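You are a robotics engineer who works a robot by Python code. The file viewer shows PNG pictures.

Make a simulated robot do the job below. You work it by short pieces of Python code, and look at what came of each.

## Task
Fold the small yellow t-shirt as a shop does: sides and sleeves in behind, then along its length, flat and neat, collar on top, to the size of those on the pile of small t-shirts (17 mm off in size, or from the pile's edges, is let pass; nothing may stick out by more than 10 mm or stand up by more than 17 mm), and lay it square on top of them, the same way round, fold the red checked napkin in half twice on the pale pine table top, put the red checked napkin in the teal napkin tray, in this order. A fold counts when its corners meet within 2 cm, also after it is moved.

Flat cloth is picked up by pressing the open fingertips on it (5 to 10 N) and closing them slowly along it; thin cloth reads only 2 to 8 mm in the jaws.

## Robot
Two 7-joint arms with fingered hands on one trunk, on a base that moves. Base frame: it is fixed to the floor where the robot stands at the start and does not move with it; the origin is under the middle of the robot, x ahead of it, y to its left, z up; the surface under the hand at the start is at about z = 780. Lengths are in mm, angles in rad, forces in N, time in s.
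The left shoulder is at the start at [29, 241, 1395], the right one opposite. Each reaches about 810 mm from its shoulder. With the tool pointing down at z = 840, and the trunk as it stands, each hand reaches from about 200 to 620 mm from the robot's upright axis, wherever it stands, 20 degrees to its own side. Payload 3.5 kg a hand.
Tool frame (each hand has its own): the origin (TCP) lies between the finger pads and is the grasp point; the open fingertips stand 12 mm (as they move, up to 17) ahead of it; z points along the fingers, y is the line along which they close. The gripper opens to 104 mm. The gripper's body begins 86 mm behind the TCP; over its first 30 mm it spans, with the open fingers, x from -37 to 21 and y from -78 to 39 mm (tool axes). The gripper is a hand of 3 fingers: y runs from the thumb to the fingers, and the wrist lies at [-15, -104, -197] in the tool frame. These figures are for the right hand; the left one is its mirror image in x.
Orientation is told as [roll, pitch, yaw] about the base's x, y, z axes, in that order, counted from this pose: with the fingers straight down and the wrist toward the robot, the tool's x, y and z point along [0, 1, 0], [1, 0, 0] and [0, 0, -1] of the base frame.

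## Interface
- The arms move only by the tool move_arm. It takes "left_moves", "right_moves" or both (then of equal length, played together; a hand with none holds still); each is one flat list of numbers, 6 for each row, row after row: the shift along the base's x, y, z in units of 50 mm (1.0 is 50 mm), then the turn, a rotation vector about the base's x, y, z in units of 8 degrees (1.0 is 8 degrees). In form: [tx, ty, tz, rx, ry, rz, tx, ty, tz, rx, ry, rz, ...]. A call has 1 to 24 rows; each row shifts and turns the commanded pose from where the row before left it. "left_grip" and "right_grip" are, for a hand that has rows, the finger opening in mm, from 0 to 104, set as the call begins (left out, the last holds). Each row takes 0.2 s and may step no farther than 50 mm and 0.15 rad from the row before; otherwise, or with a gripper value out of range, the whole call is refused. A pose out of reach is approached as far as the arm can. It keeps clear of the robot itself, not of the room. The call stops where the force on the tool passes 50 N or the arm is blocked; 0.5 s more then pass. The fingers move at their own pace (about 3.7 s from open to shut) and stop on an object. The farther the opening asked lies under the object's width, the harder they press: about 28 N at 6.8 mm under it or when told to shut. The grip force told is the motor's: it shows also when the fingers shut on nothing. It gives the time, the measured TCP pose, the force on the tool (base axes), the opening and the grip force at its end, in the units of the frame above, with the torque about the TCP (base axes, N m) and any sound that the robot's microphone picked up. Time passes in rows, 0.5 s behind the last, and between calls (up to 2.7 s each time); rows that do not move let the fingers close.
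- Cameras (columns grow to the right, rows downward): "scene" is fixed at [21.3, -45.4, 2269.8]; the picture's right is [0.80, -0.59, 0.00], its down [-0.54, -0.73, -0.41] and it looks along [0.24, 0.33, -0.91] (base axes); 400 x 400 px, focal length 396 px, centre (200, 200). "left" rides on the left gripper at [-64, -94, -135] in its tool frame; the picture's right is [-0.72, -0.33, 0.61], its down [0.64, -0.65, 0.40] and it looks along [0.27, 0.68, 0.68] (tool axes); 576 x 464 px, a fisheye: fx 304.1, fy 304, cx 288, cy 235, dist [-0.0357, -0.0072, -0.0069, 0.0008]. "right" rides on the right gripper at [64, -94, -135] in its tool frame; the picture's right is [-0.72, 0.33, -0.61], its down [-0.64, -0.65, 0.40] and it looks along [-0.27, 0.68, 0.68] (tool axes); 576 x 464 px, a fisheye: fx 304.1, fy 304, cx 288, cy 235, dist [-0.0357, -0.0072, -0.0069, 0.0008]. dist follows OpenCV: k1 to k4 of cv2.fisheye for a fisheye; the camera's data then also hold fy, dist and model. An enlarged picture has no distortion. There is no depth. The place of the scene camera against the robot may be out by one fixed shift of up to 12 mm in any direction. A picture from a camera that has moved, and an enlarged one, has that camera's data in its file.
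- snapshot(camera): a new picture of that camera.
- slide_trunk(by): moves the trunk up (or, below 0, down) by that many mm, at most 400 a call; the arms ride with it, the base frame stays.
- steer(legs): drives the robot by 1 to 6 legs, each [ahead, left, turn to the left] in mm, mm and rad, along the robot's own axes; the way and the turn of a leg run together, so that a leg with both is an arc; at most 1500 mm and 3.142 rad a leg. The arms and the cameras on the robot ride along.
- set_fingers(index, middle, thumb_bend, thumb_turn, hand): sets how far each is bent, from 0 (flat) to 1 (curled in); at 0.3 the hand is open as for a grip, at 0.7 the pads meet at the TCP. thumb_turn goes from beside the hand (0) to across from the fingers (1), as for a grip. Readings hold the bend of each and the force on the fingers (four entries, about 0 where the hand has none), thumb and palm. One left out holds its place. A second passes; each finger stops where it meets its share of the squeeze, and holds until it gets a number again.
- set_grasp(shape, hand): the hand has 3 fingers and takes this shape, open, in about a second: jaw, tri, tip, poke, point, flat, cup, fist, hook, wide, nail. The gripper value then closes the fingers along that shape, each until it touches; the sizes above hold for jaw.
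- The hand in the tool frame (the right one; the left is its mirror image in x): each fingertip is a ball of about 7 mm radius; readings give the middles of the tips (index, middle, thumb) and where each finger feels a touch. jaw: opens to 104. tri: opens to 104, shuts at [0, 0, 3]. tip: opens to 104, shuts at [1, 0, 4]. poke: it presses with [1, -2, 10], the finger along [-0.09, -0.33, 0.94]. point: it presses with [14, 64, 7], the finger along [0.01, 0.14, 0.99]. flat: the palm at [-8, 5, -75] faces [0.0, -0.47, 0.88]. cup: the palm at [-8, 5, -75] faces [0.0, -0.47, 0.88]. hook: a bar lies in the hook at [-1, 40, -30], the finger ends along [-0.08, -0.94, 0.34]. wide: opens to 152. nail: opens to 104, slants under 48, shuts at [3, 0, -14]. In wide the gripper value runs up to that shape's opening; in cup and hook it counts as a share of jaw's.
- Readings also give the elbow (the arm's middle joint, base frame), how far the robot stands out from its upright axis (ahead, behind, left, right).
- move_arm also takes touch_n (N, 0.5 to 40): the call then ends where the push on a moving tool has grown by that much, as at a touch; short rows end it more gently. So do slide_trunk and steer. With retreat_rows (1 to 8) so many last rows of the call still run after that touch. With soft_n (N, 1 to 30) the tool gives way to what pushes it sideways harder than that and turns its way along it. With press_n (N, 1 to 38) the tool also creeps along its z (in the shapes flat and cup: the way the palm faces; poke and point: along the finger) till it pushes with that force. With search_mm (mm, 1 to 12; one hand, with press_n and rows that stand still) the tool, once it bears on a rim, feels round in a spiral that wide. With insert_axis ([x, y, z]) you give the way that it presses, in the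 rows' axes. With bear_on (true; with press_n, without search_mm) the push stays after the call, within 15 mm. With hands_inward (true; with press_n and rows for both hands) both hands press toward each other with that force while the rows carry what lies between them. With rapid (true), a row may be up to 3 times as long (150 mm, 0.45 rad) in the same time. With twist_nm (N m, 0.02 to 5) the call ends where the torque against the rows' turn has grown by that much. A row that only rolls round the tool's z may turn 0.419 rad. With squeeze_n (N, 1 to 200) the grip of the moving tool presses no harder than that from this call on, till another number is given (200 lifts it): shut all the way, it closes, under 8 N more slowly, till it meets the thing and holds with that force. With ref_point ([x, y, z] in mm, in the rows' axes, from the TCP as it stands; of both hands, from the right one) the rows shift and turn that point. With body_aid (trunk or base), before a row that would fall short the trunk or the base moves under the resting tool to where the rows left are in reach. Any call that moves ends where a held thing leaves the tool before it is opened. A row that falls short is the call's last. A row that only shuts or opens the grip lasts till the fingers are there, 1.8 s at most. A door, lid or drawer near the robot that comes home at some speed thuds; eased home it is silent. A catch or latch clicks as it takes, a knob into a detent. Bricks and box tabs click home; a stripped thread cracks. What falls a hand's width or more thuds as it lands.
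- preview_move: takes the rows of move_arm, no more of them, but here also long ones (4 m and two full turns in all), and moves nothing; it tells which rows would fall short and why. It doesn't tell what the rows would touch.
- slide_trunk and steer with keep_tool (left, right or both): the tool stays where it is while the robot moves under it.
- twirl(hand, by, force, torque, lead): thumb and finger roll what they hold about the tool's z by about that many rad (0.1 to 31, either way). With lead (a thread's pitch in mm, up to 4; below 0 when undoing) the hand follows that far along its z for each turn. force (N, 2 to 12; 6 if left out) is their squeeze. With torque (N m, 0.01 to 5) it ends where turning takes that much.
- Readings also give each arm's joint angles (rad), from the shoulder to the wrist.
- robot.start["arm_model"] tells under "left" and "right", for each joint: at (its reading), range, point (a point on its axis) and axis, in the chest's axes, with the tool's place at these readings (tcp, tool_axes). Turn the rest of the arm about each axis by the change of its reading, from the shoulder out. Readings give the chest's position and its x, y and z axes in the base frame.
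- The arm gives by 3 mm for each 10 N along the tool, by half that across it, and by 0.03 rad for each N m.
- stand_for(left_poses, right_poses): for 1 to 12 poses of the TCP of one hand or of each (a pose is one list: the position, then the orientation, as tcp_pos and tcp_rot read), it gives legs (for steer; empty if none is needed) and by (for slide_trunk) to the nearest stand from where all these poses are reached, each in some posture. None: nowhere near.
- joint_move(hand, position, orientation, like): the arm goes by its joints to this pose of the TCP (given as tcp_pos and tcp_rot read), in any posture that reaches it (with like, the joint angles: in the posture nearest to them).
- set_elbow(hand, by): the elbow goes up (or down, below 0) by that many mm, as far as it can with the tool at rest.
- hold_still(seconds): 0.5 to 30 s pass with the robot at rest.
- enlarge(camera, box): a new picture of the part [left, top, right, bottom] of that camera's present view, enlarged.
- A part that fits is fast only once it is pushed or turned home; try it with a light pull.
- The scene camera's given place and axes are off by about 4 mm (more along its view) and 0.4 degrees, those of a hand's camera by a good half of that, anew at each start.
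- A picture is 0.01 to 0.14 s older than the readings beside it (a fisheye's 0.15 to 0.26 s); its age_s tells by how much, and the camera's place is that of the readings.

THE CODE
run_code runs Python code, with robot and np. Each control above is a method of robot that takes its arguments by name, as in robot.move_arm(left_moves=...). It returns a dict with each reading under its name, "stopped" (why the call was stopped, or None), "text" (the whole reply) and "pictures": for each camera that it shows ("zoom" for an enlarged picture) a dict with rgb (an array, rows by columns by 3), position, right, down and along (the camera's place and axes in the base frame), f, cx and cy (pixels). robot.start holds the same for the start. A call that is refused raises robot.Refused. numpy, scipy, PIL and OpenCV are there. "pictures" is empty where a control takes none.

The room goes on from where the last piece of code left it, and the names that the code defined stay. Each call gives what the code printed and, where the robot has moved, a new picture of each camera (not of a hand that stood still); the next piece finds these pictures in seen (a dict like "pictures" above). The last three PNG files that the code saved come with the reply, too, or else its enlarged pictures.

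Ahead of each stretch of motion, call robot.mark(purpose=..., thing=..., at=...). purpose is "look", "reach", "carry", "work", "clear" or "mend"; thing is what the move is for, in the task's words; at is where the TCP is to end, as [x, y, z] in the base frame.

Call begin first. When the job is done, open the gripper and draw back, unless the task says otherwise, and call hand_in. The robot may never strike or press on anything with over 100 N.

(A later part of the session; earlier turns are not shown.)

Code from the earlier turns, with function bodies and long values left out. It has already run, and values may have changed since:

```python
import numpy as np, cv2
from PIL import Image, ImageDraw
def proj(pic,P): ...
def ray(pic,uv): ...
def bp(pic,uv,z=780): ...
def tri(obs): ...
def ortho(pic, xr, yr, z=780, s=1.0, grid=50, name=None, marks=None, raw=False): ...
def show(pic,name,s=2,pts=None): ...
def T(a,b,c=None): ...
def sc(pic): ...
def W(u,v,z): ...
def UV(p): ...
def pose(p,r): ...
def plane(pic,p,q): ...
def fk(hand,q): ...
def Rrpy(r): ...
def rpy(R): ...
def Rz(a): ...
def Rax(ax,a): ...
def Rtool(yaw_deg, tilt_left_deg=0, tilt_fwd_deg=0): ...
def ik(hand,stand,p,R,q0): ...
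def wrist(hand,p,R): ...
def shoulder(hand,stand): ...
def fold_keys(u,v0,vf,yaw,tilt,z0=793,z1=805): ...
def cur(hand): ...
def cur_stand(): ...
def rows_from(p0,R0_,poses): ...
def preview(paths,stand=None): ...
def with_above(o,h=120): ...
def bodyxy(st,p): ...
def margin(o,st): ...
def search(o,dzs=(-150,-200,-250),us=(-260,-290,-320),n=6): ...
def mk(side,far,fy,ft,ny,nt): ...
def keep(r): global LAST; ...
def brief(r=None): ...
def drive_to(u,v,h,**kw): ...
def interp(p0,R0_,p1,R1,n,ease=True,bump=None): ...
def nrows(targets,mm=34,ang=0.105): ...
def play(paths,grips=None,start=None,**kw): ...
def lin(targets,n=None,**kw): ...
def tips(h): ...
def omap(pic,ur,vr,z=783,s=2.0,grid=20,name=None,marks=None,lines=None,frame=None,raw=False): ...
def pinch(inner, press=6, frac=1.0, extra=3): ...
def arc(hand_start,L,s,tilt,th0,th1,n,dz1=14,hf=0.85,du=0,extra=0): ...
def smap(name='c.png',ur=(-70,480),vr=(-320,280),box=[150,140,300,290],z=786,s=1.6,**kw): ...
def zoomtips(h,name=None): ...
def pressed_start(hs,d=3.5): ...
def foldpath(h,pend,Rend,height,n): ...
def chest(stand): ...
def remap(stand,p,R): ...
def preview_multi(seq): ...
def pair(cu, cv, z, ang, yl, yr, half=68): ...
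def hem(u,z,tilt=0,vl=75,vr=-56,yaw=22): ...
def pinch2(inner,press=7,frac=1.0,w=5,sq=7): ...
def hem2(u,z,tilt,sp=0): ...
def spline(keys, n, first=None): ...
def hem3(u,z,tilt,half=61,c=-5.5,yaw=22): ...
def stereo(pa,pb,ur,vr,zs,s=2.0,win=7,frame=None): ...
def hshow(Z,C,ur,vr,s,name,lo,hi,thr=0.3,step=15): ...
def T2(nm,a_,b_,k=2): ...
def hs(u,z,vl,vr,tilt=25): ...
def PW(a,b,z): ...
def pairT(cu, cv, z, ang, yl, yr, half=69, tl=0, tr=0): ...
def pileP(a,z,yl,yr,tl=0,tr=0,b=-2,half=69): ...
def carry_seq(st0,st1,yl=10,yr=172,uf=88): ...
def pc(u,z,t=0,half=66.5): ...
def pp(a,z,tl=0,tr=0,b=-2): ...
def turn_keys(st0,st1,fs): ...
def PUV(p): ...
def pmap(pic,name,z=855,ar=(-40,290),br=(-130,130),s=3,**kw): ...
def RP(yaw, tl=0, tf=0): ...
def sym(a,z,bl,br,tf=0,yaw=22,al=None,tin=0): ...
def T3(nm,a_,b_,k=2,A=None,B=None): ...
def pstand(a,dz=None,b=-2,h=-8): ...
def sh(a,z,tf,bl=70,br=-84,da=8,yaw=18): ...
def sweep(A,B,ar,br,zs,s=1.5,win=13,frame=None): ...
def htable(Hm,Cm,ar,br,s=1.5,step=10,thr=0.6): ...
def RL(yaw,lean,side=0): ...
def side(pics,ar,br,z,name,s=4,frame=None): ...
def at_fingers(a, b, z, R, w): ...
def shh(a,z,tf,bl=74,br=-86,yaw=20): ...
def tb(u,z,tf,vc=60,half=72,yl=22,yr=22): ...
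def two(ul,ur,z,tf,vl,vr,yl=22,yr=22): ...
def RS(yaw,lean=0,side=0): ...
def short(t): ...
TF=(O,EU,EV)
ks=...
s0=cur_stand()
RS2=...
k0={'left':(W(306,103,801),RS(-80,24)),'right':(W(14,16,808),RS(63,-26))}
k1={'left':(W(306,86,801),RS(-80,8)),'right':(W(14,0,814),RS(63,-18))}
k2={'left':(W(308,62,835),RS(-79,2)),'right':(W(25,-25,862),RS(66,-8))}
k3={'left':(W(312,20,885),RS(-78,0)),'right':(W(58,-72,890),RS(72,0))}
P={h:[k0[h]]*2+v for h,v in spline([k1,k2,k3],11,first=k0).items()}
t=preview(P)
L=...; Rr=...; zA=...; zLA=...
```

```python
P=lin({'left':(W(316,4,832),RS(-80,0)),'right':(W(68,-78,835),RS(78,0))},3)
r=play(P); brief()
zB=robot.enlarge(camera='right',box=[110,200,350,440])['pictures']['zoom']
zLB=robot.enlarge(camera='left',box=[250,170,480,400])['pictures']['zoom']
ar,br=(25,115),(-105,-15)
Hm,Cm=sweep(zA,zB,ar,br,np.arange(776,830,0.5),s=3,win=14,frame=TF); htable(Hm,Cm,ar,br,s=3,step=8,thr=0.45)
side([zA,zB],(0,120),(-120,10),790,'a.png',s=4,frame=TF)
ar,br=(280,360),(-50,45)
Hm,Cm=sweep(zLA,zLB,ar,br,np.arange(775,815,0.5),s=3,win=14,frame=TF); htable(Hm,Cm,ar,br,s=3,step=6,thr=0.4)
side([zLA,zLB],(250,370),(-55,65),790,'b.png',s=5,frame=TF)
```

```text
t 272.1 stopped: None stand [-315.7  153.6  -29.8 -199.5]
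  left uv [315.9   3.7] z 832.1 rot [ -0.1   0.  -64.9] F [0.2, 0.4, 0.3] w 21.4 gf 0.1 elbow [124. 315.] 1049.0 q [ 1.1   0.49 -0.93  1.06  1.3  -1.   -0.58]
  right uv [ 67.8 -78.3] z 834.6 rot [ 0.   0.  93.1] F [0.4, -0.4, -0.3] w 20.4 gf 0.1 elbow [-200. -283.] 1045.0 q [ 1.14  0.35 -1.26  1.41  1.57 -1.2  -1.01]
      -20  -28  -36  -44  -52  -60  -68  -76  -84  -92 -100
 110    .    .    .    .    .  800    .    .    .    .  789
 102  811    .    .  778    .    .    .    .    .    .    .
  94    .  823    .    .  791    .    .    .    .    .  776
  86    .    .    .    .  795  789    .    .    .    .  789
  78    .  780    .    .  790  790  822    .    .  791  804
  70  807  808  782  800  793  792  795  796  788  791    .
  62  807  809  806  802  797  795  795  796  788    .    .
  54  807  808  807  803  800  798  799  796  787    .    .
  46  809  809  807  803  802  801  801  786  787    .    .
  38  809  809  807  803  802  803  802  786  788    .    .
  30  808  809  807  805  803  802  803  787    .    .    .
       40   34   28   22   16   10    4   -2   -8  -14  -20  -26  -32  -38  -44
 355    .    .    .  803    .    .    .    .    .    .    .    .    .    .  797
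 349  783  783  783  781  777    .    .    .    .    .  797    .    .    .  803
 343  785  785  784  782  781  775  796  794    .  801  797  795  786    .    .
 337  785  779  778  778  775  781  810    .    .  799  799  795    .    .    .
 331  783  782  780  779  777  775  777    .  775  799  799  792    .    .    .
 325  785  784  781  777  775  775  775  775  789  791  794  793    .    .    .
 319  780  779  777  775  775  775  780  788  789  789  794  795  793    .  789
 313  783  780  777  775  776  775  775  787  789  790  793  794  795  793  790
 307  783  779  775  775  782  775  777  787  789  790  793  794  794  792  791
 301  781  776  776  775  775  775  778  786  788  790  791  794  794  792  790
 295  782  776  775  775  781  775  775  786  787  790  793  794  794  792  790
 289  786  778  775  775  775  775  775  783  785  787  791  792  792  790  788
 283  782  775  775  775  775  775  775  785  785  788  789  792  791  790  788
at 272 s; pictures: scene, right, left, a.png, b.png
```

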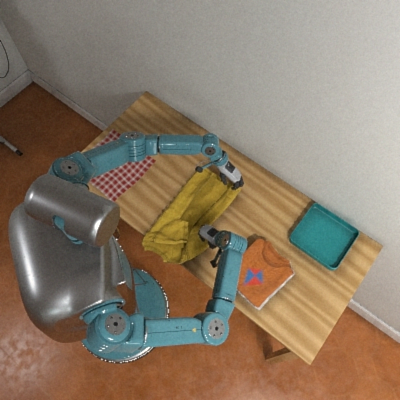

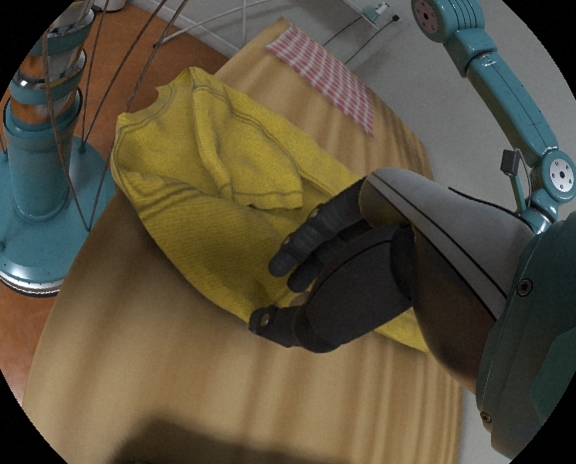

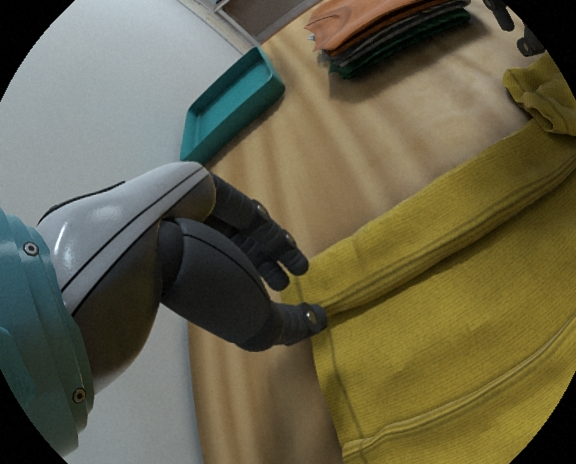

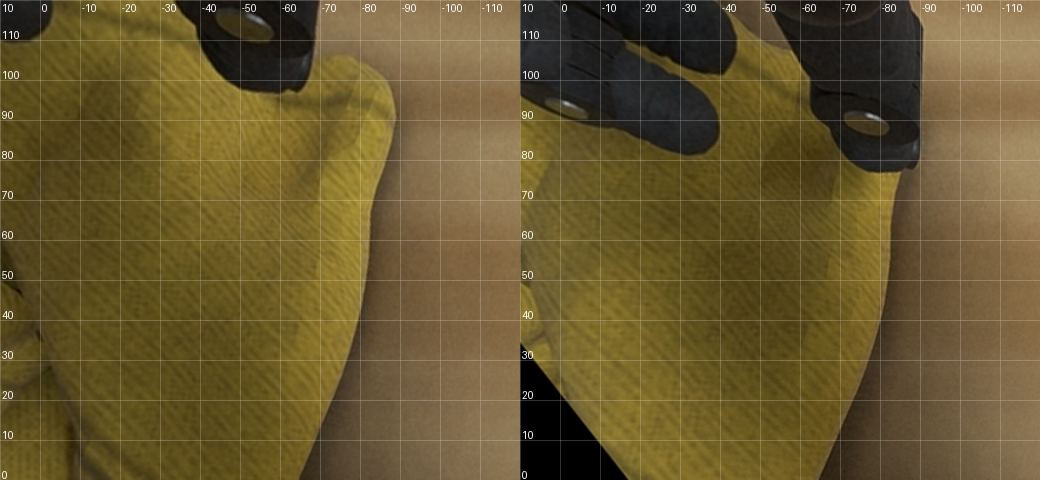

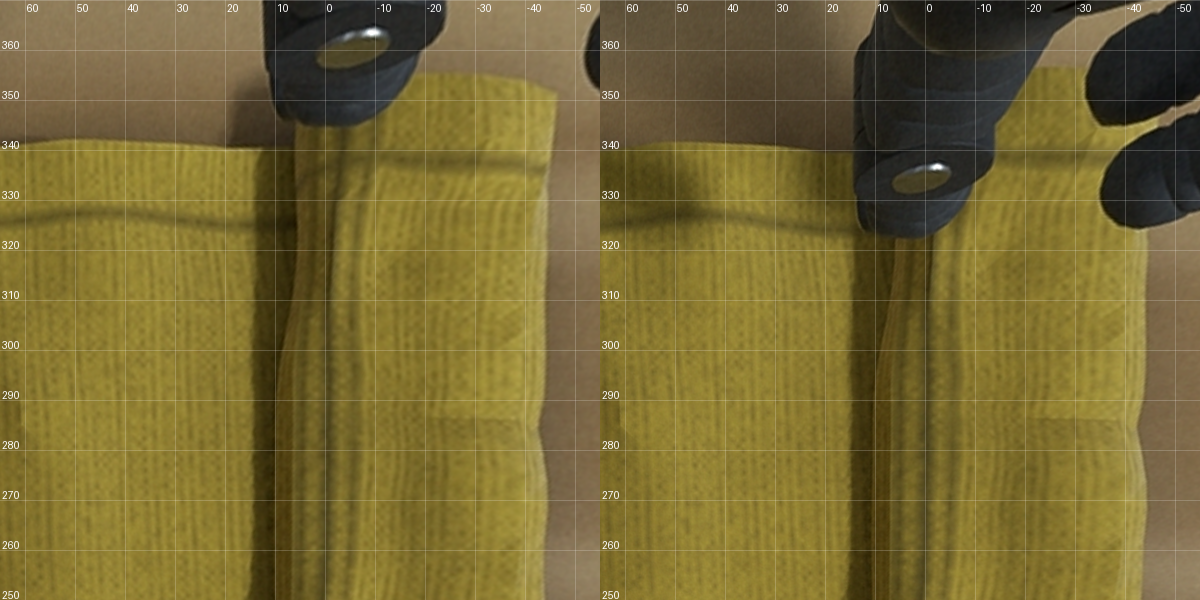

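```python
tg={'left':(W(314,-1,799),RS(-82,0)),'right':(W(72,-78,797),RS(80,-1))}
P=lin(tg,3)
r=play(P)
r=keep(robot.move_arm(left_moves=[0]*24,right_moves=[0]*24,press_n=3.5))
brief()
for h in ('left','right'): print([(UV(t).round(0),round(t[2],1)) for t in tips(h)])
a_=robot.enlarge(camera='left',box=[216,210,376,370])['pictures']['zoom']; b_=robot.enlarge(camera='right',box=[200,210,360,370])['pictures']['zoom']
Image.fromarray(np.hstack([a_['rgb'],b_['rgb']])).save('c.png')
```

```text
t 274.4 stopped: None stand [-315.7  153.6  -29.8 -199.6]
  left uv [313.8  -0.8] z 796.0 rot [ -0.1   0.  -66.9] F [0.3, 0.7, 1.7] w 22.0 gf 0.2 elbow [117. 297.] 1038.0 q [ 1.07  0.42 -0.92  0.92  1.33 -0.95 -0.73]
  right uv [ 72.6 -77.1] z 793.3 rot [-0.1 -1.1 95.3] F [0.1, -1.1, 3.6] w 21.7 gf 0.1 elbow [-197. -265.] 1028.0 q [ 1.09  0.29 -1.26  1.25  1.58 -1.17 -1.18]
[(array([310., -19.]), np.float64(792.2)), (array([327., -17.]), np.float64(791.9)), (array([311.,  18.]), np.float64(793.6))]
[(array([ 71., -58.]), np.float64(789.3)), (array([ 87., -60.]), np.float64(790.3)), (array([ 69., -97.]), np.float64(790.2))]
at 275 s; pictures: scene, right, left, c.png
```

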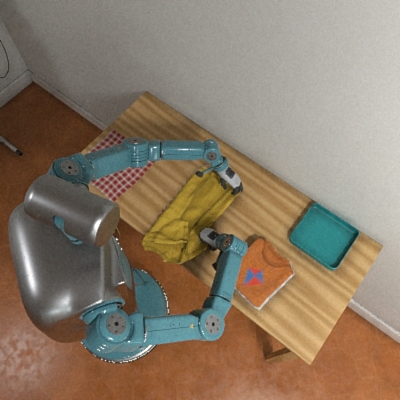

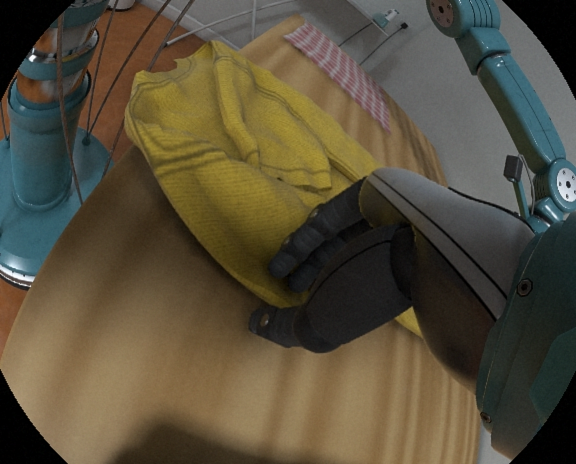

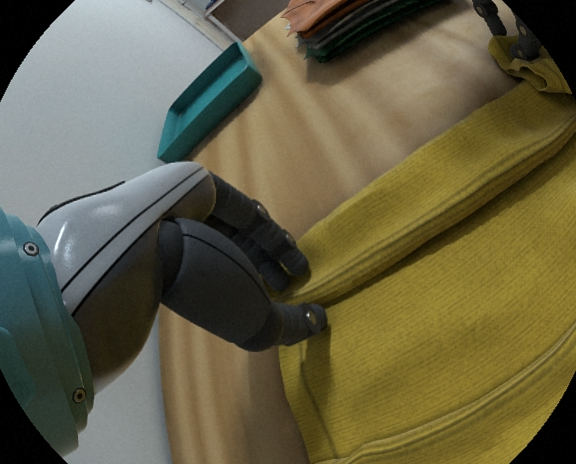

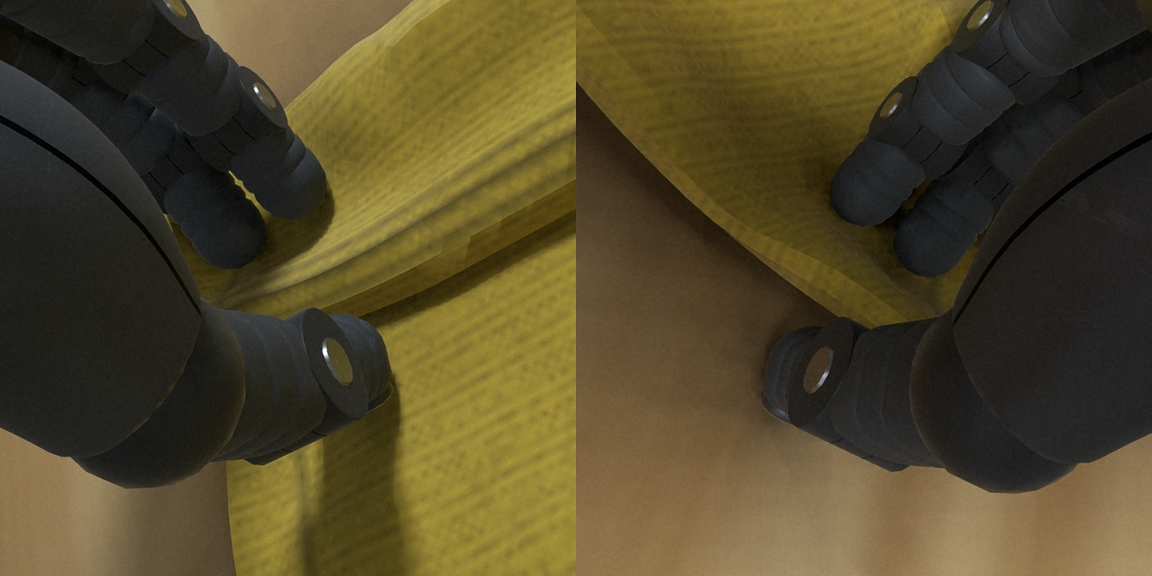

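```python
r=pinch2({'left':+1,'right':+1},press=4,sq=8)
brief()
a_=robot.enlarge(camera='left',box=[216,210,376,370])['pictures']['zoom']; b_=robot.enlarge(camera='right',box=[200,210,360,370])['pictures']['zoom']
Image.fromarray(np.hstack([a_['rgb'],b_['rgb']])).save('c.png')
robot.mark(purpose='mend',thing='small yellow t-shirt',at=[float(x) for x in W(312,45,802)])
P=spline([{'left':(W(314,-12,806),RS(-82,0)),'right':(W(70,-70,825),RS(80,0))},{'left':(W(313,-14,826),RS(-82,0)),'right':(W(48,-52,885),RS(76,2))}],6)
print(preview(P)); r=play(P,squeeze_n=9)
brief()
L=robot.snapshot(camera='left')['pictures']['left']; Rr=robot.snapshot(camera='right')['pictures']['right']
show(L,'l.png'); show(Rr,'r.png')
```

```text
t 276.6 stopped: None stand [-315.7  153.6  -29.8 -199.6]
  left uv [314.6  -9.7] z 794.3 rot [ -0.1   0.  -66.9] F [-0.6, -0.1, 3.3] w 5.8 gf 7.8 elbow [117. 286.] 1039.0 q [ 1.08  0.39 -0.92  0.87  1.33 -0.95 -0.74]
  right uv [ 73.9 -68.7] z 792.5 rot [-0.2 -1.1 95.3] F [1.3, -0.3, 3.8] w 5.6 gf 8.0 elbow [-194. -262.] 1027.0 q [ 1.08  0.27 -1.26  1.26  1.57 -1.16 -1.16]
every row is in reach
t 278.2 stopped: None stand [-315.7  153.6  -29.8 -199.6]
  left uv [313.4 -13.6] z 824.9 rot [  0.6  -0.1 -66.9] F [-0.6, 0.1, -0.5] w 2.2 gf 8.9 elbow [122. 296.] 1047.0 q [ 1.1   0.43 -0.92  0.99  1.29 -0.99 -0.64]
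  right uv [ 47.4 -52.6] z 883.3 rot [ 0.3  2.1 91. ] F [0.6, -1.0, -0.4] w 4.2 gf 8.6 elbow [-200. -292.] 1058.0 q [ 1.19  0.38 -1.24  1.64  1.5  -1.25 -0.73]
at 278 s; pictures: scene, right, left, c.png, l.png, r.png
```

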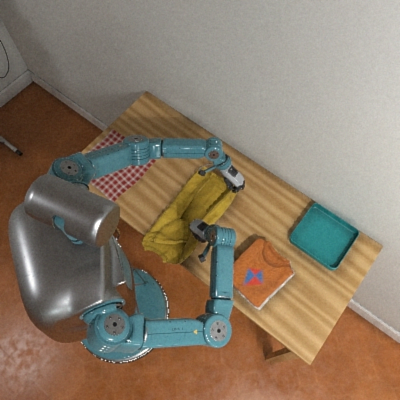

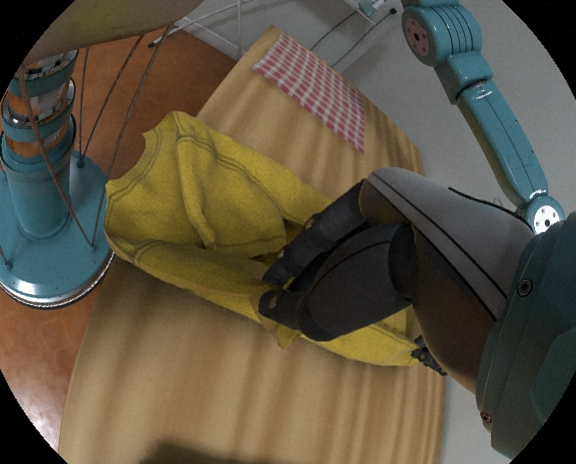

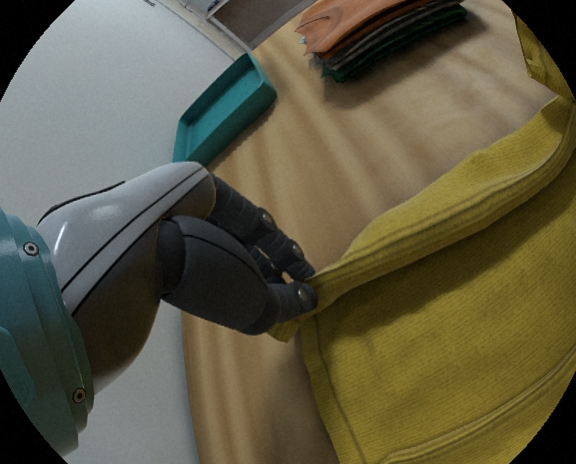

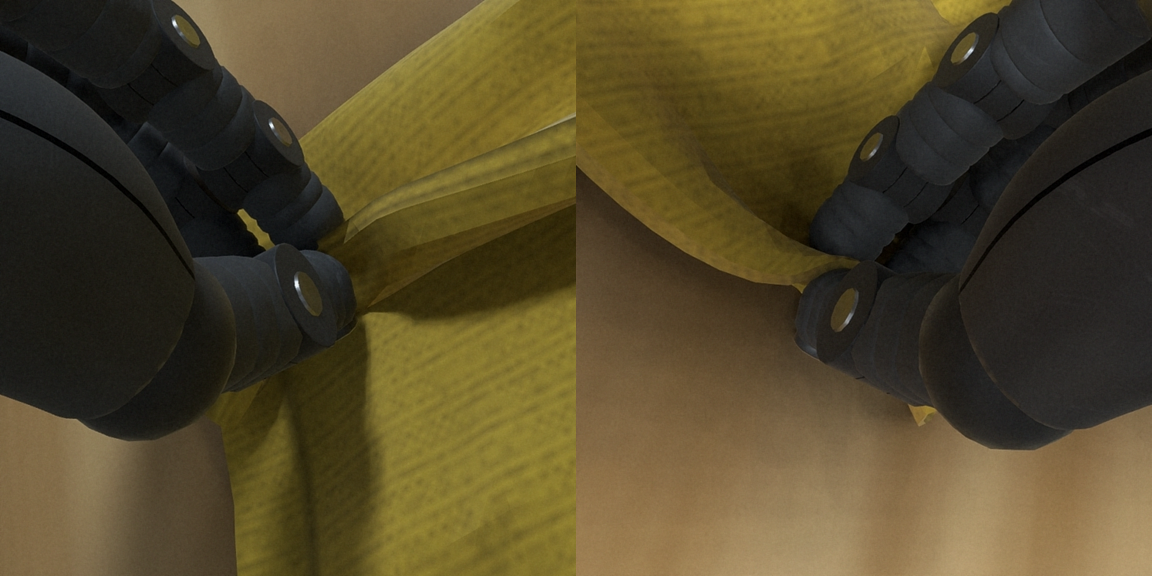

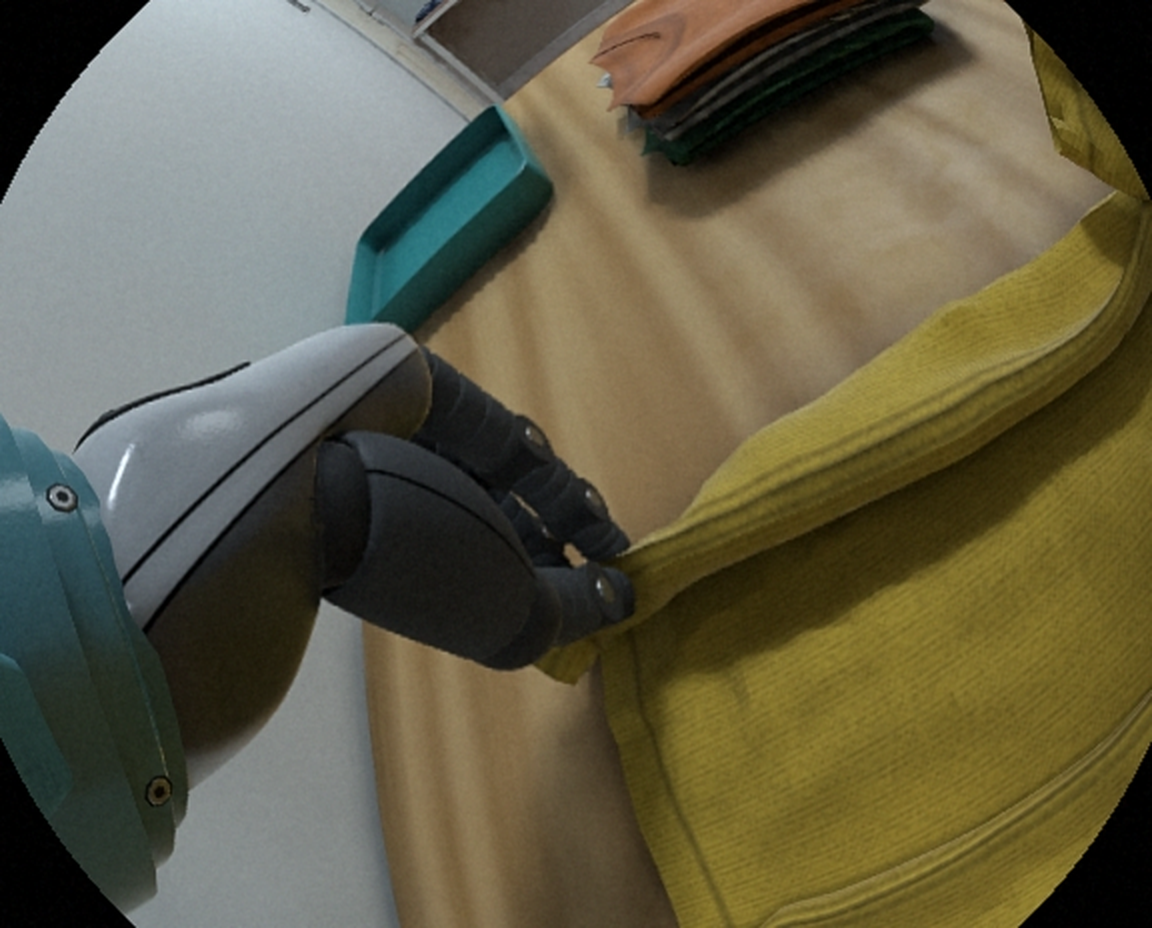

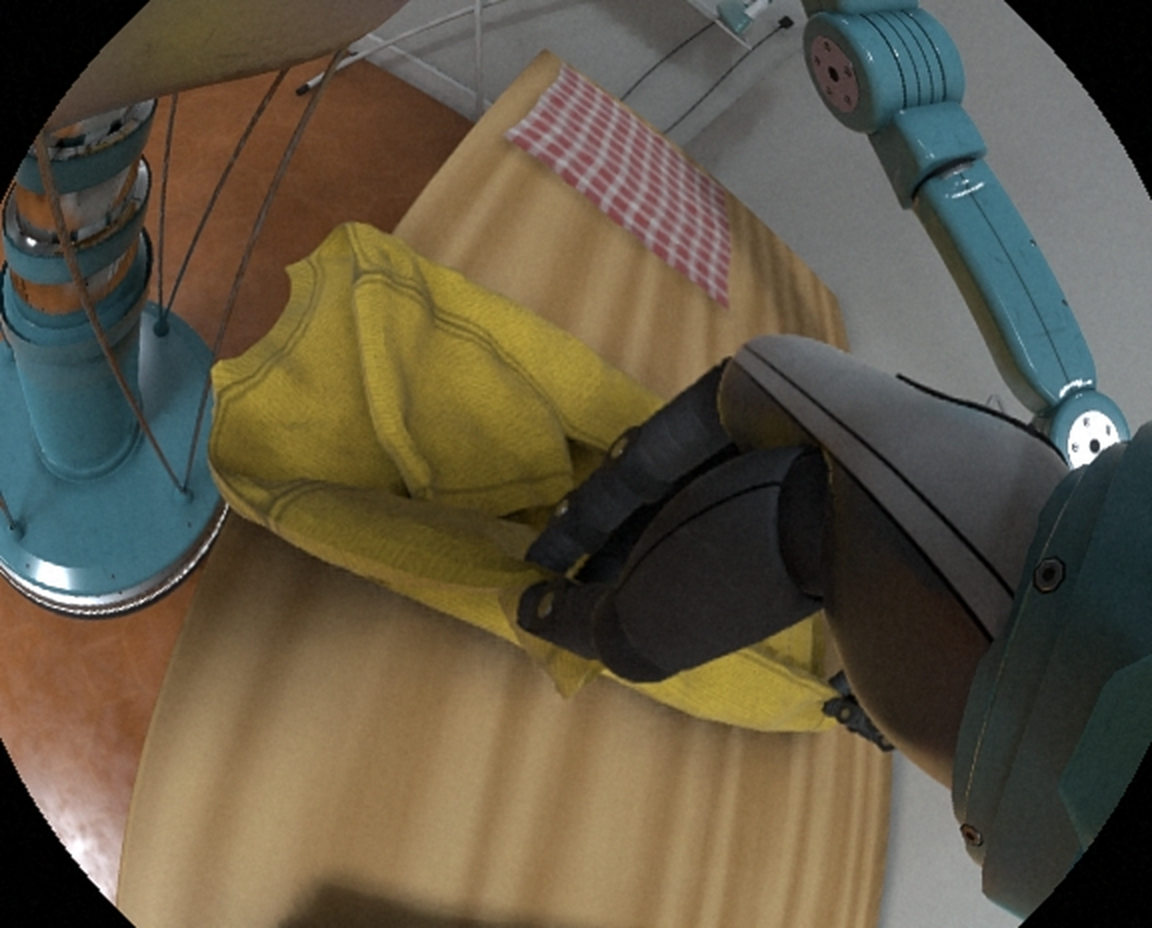

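```python
ks=[{'left':(W(309,-8,838),RS(-82,0)),'right':(W(18,-5,918),RS(72,8))},
    {'left':(W(306,12,834),RS(-82,-10)),'right':(W(10,48,895),RS(70,16))},
    {'left':(W(305,28,819),RS(-82,-20)),'right':(W(8,84,852),RS(68,24))},
    {'left':(W(304,36,803),RS(-82,-26)),'right':(W(8,97,816),RS(68,28))}]
P=spline(ks,12)
t=preview(P); print(t)
if 'every row' in t:
    r=play(P,squeeze_n=9)
    brief()
    L=robot.snapshot(camera='left')['pictures']['left']; Rr=robot.snapshot(camera='right')['pictures']['right']
    show(L,'l.png'); show(Rr,'r.png')
    z=robot.enlarge(camera='scene',box=[130,140,265,275])['pictures']['zoom']
    side([sc(z),Rr],(-110,380),(-100,220),792,'m.png',s=2,frame=TF)
```

```text
every row is in reach
t 281.3 stopped: None stand [-315.7  153.6  -29.8 -199.8]
  left uv [304.3  35.4] z 802.6 rot [  0.1 -26.  -67.2] F [-1.5, 0.2, -2.3] w 2.2 gf 8.9 elbow [ 73. 379.] 986.0 q [ 0.7   0.58 -0.57  1.14  1.76 -0.78 -1.23]
  right uv [ 8.1 97.5] z 815.4 rot [-0.2 28.1 83. ] F [0.4, 0.5, 0.1] w 4.1 gf 8.5 elbow [-118. -149.] 1054.0 q [ 1.22 -0.17 -1.62  1.47  1.09 -1.41 -0.05]
at 283 s; pictures: scene, right, left, l.png, r.png, m.png
```

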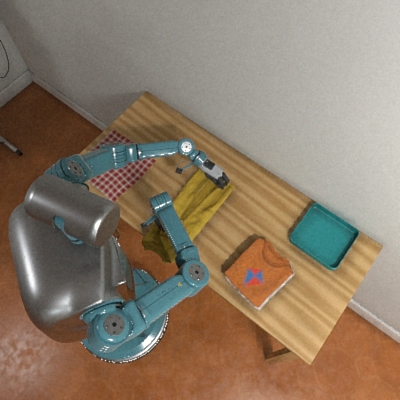

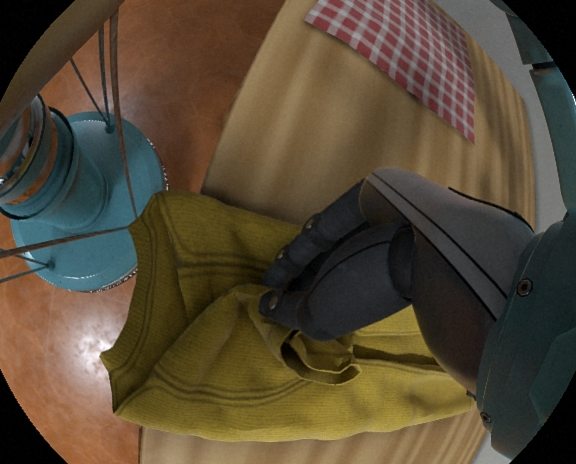

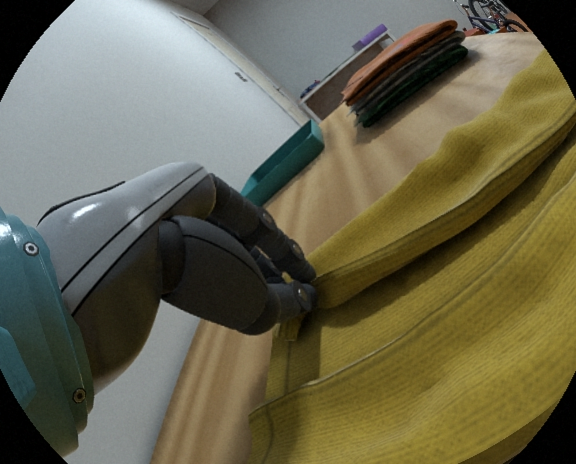

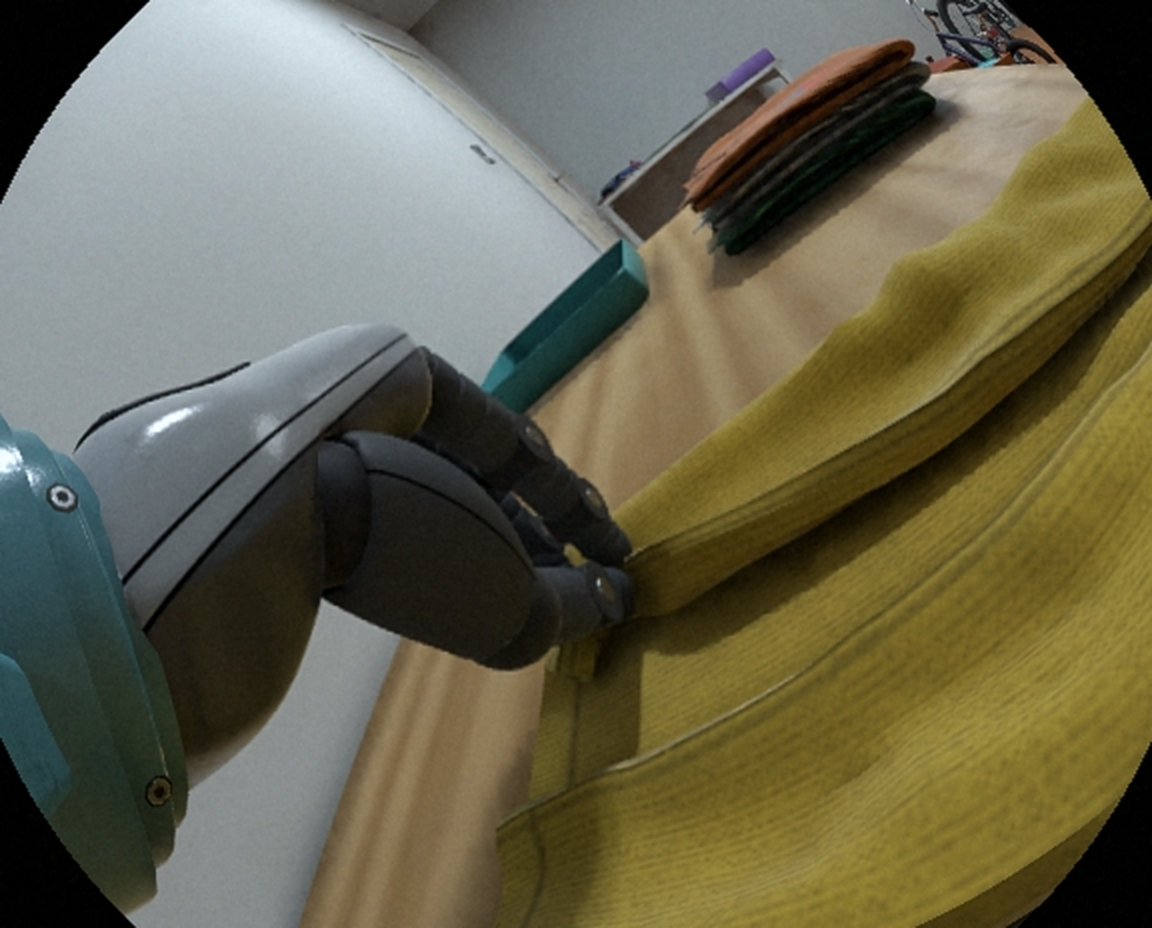

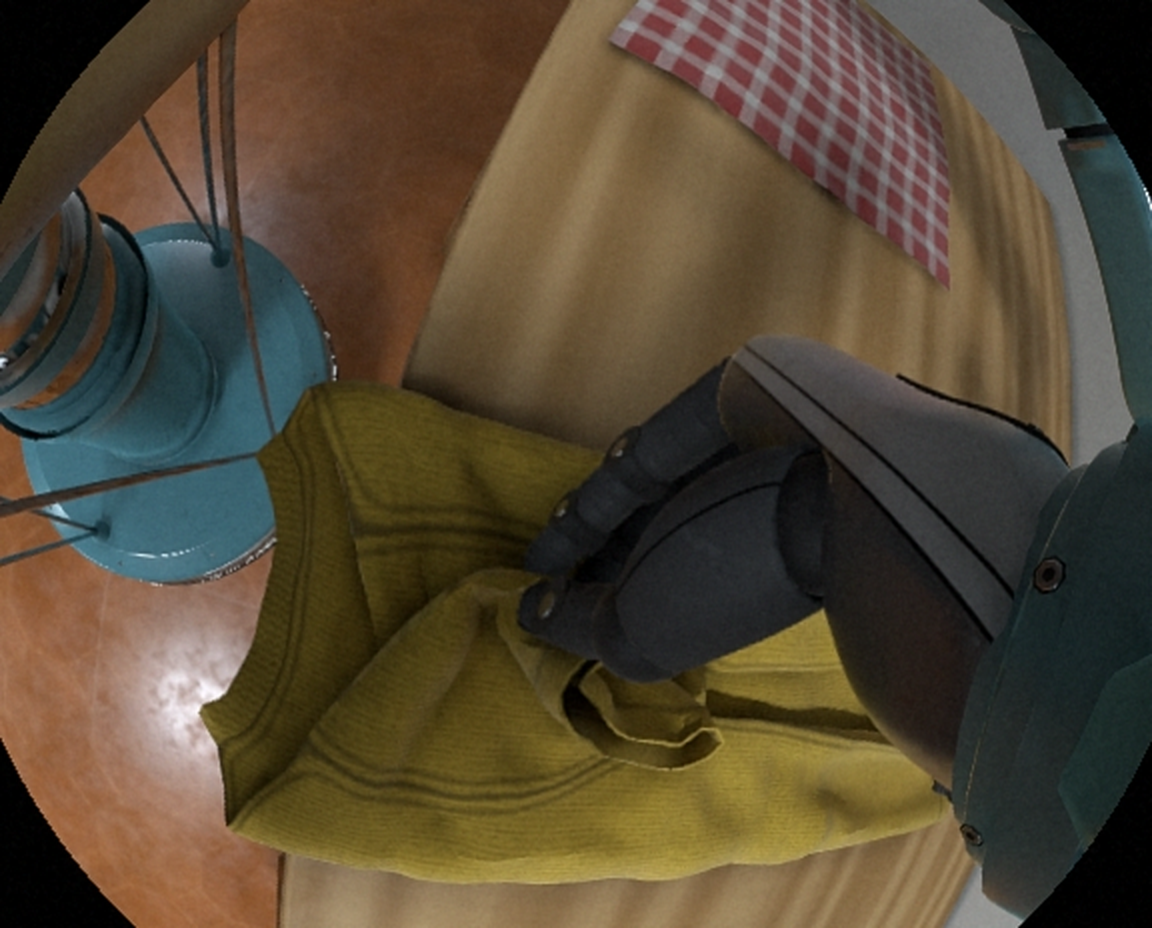

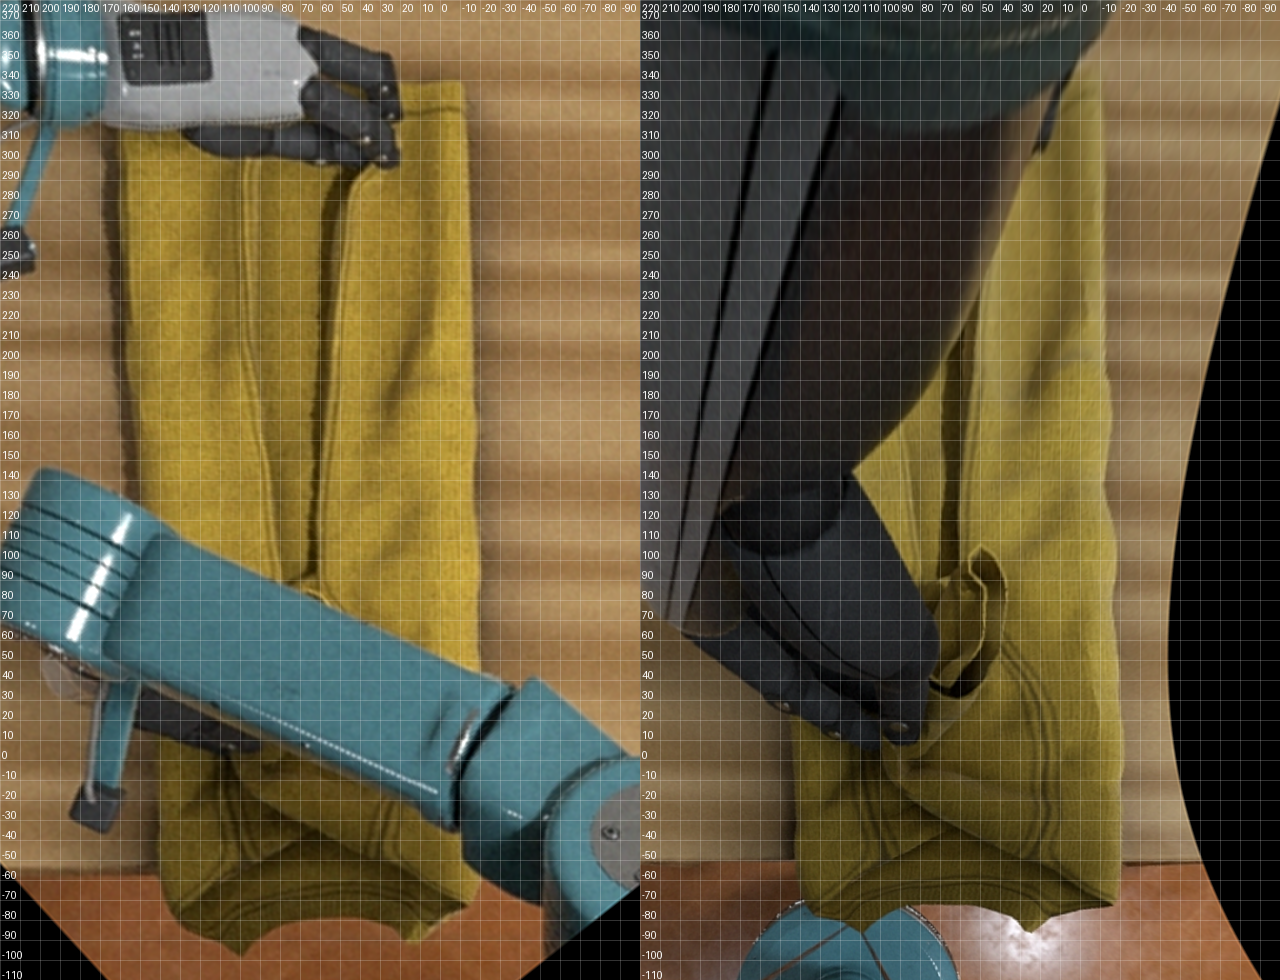

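```python
ks=[{'right':(W(10,55,875),RS(72,16))},{'right':(W(14,-12,904),RS(78,4))},{'right':(W(14,-40,896),RS(82,0))},{'right':(W(10,15,893),RS(90,10))},{'right':(W(7,60,852),RS(96,20))},{'right':(W(6,76,816),RS(98,26))}]
P=spline(ks,17)
t=preview(P); print(t)
if 'every row' in t:
    r=play(P,squeeze_n=9)
    brief()
    Rr=robot.snapshot(camera='right')['pictures']['right']
    show(Rr,'r.png')
    z=robot.enlarge(camera='scene',box=[130,140,265,275])['pictures']['zoom']
    side([sc(z),Rr],(-110,380),(-100,220),792,'m.png',s=2,frame=TF)
```

```text
every row is in reach
t 289.6 stopped: None stand [-315.7  153.6  -29.8 -199.8]
  left uv [304.4  35.6] z 802.7 rot [  0.1 -25.9 -67.2] F [-1.8, -0.4, -2.4] w 2.2 gf 8.9 elbow [ 73. 379.] 986.0 q [ 0.7   0.58 -0.57  1.14  1.75 -0.78 -1.23]
  right uv [ 6.1 76.1] z 815.6 rot [  0.   25.9 113. ] F [-0.3, 0.6, -0.7] w 4.0 gf 9.2 elbow [-122. -169.] 1057.0 q [ 1.23 -0.11 -1.62  1.52  1.21 -1.39 -0.6 ]
at 290 s; pictures: scene, right, r.png, m.png
```

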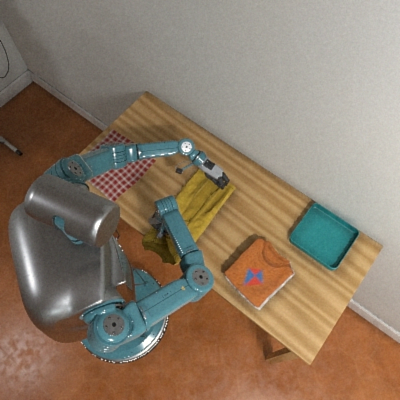

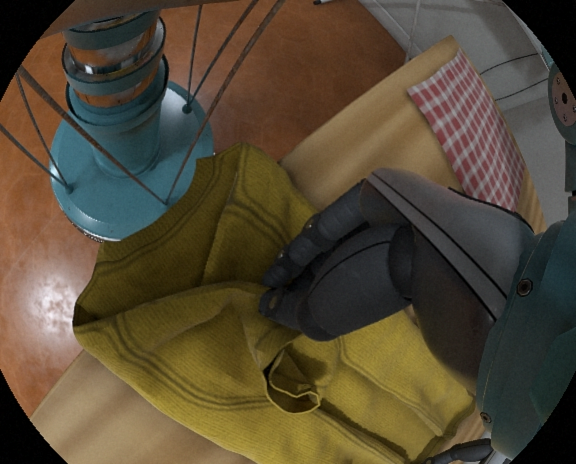

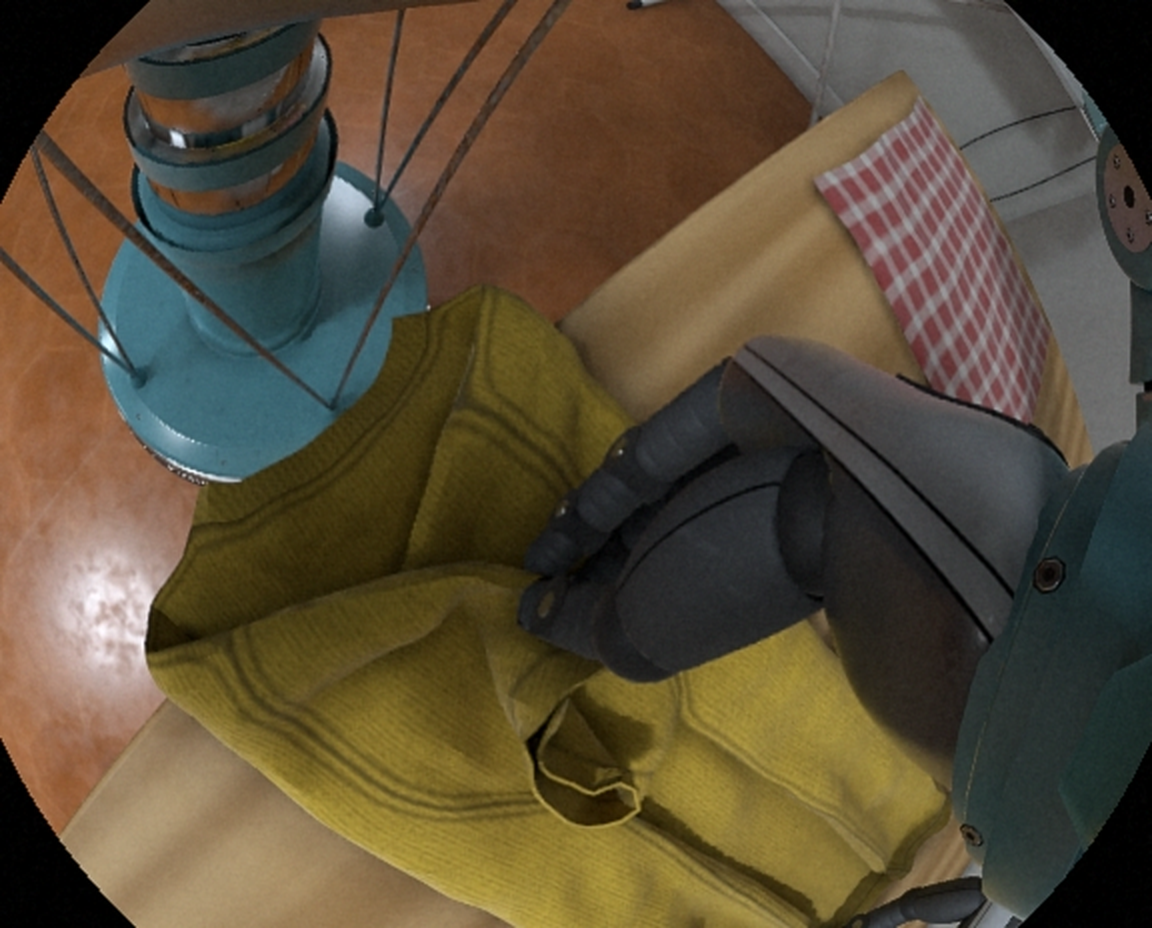

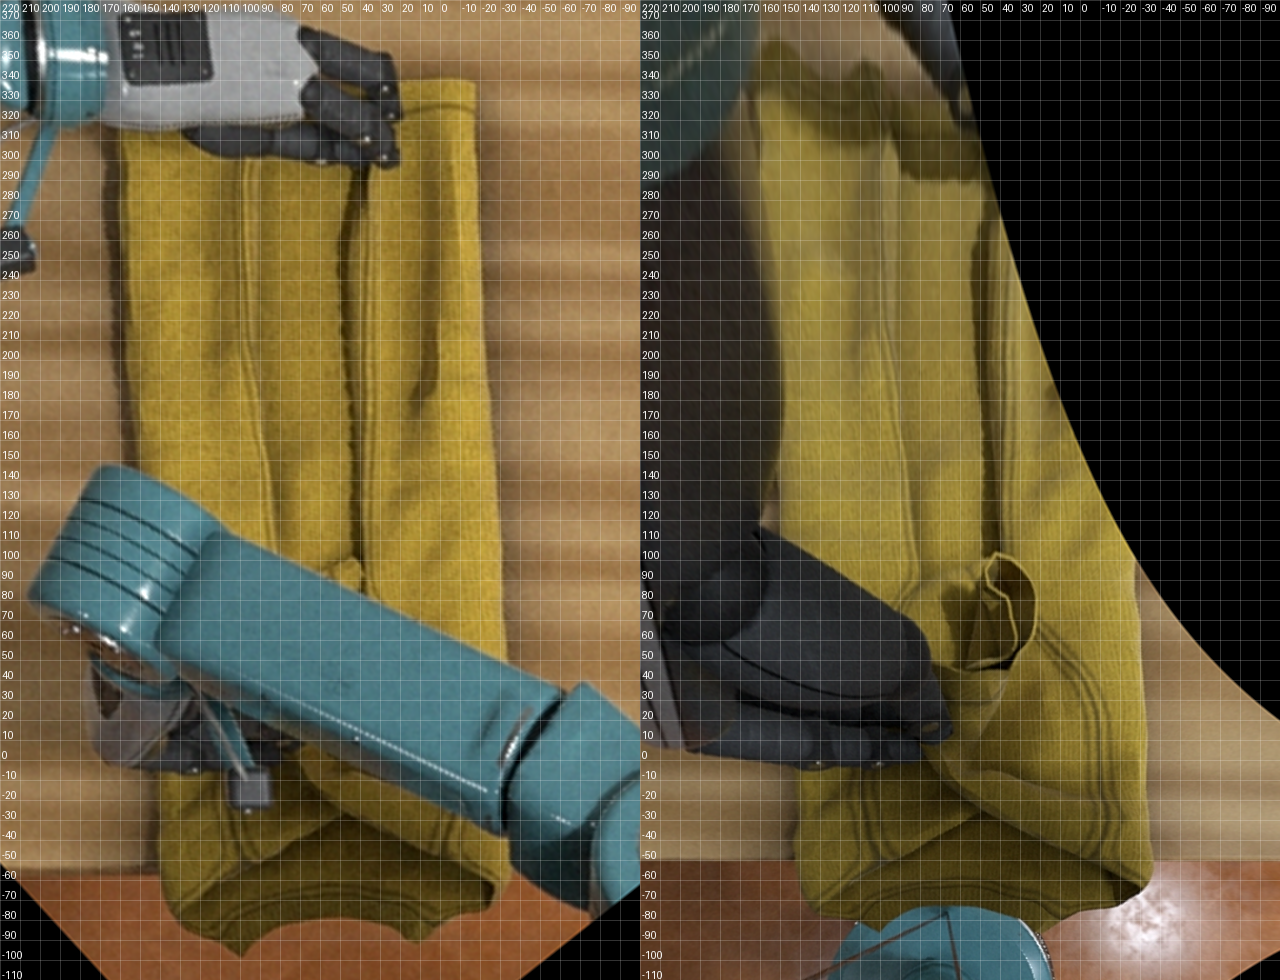

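```python
k0={'left':(W(304,37,802),RS(-82,-24)),'right':(W(7,78,814),RS(96,24))}
k1={'left':(W(304,58,801),RS(-82,-8)),'right':(W(14,104,812),RS(88,10))}
k2={'left':(W(308,76,822),RS(-76,-2)),'right':(W(22,112,845),RS(78,4))}
k3={'left':(W(316,120,880),RS(-55,0)),'right':(W(52,20,880),RS(62,0))}
P={h:[k0[h]]*2+v for h,v in spline([k1,k2,k3],13,first=k0).items()}
t=preview(P); print(t)
if 'every row' in t:
    r=play(P,grips={'left':22,'right':22})
    brief()
    L=robot.snapshot(camera='left')['pictures']['left']; Rr=robot.snapshot(camera='right')['pictures']['right']
    zA=robot.enlarge(camera='right',box=[90,150,330,390])['pictures']['zoom']
    show(Rr,'r.png'); show(L,'l.png')
    z=robot.enlarge(camera='scene',box=[130,140,265,275])['pictures']['zoom']
    side([sc(z),Rr],(-110,380),(-100,220),795,'m.png',s=2,frame=TF)
```

```text
every row is in reach
t 293.1 stopped: None stand [-315.7  153.6  -29.8 -199.8]
  left uv [315.9 120.2] z 880.2 rot [ -0.1  -0.1 -39.7] F [-0.2, 0.0, -0.9] w 19.6 gf 0.0 elbow [106. 442.] 1061.0 q [ 0.91  0.9  -0.81  1.63  1.05 -1.03  0.1 ]
  right uv [51.9 19.6] z 880.7 rot [ 0.   0.1 77.3] F [0.0, -0.3, -0.9] w 23.8 gf 0.1 elbow [-189. -266.] 1037.0 q [ 1.13  0.28 -1.28  1.76  1.21 -1.15 -0.28]
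at 293 s; pictures: scene, right, left, r.png, l.png, m.png
```

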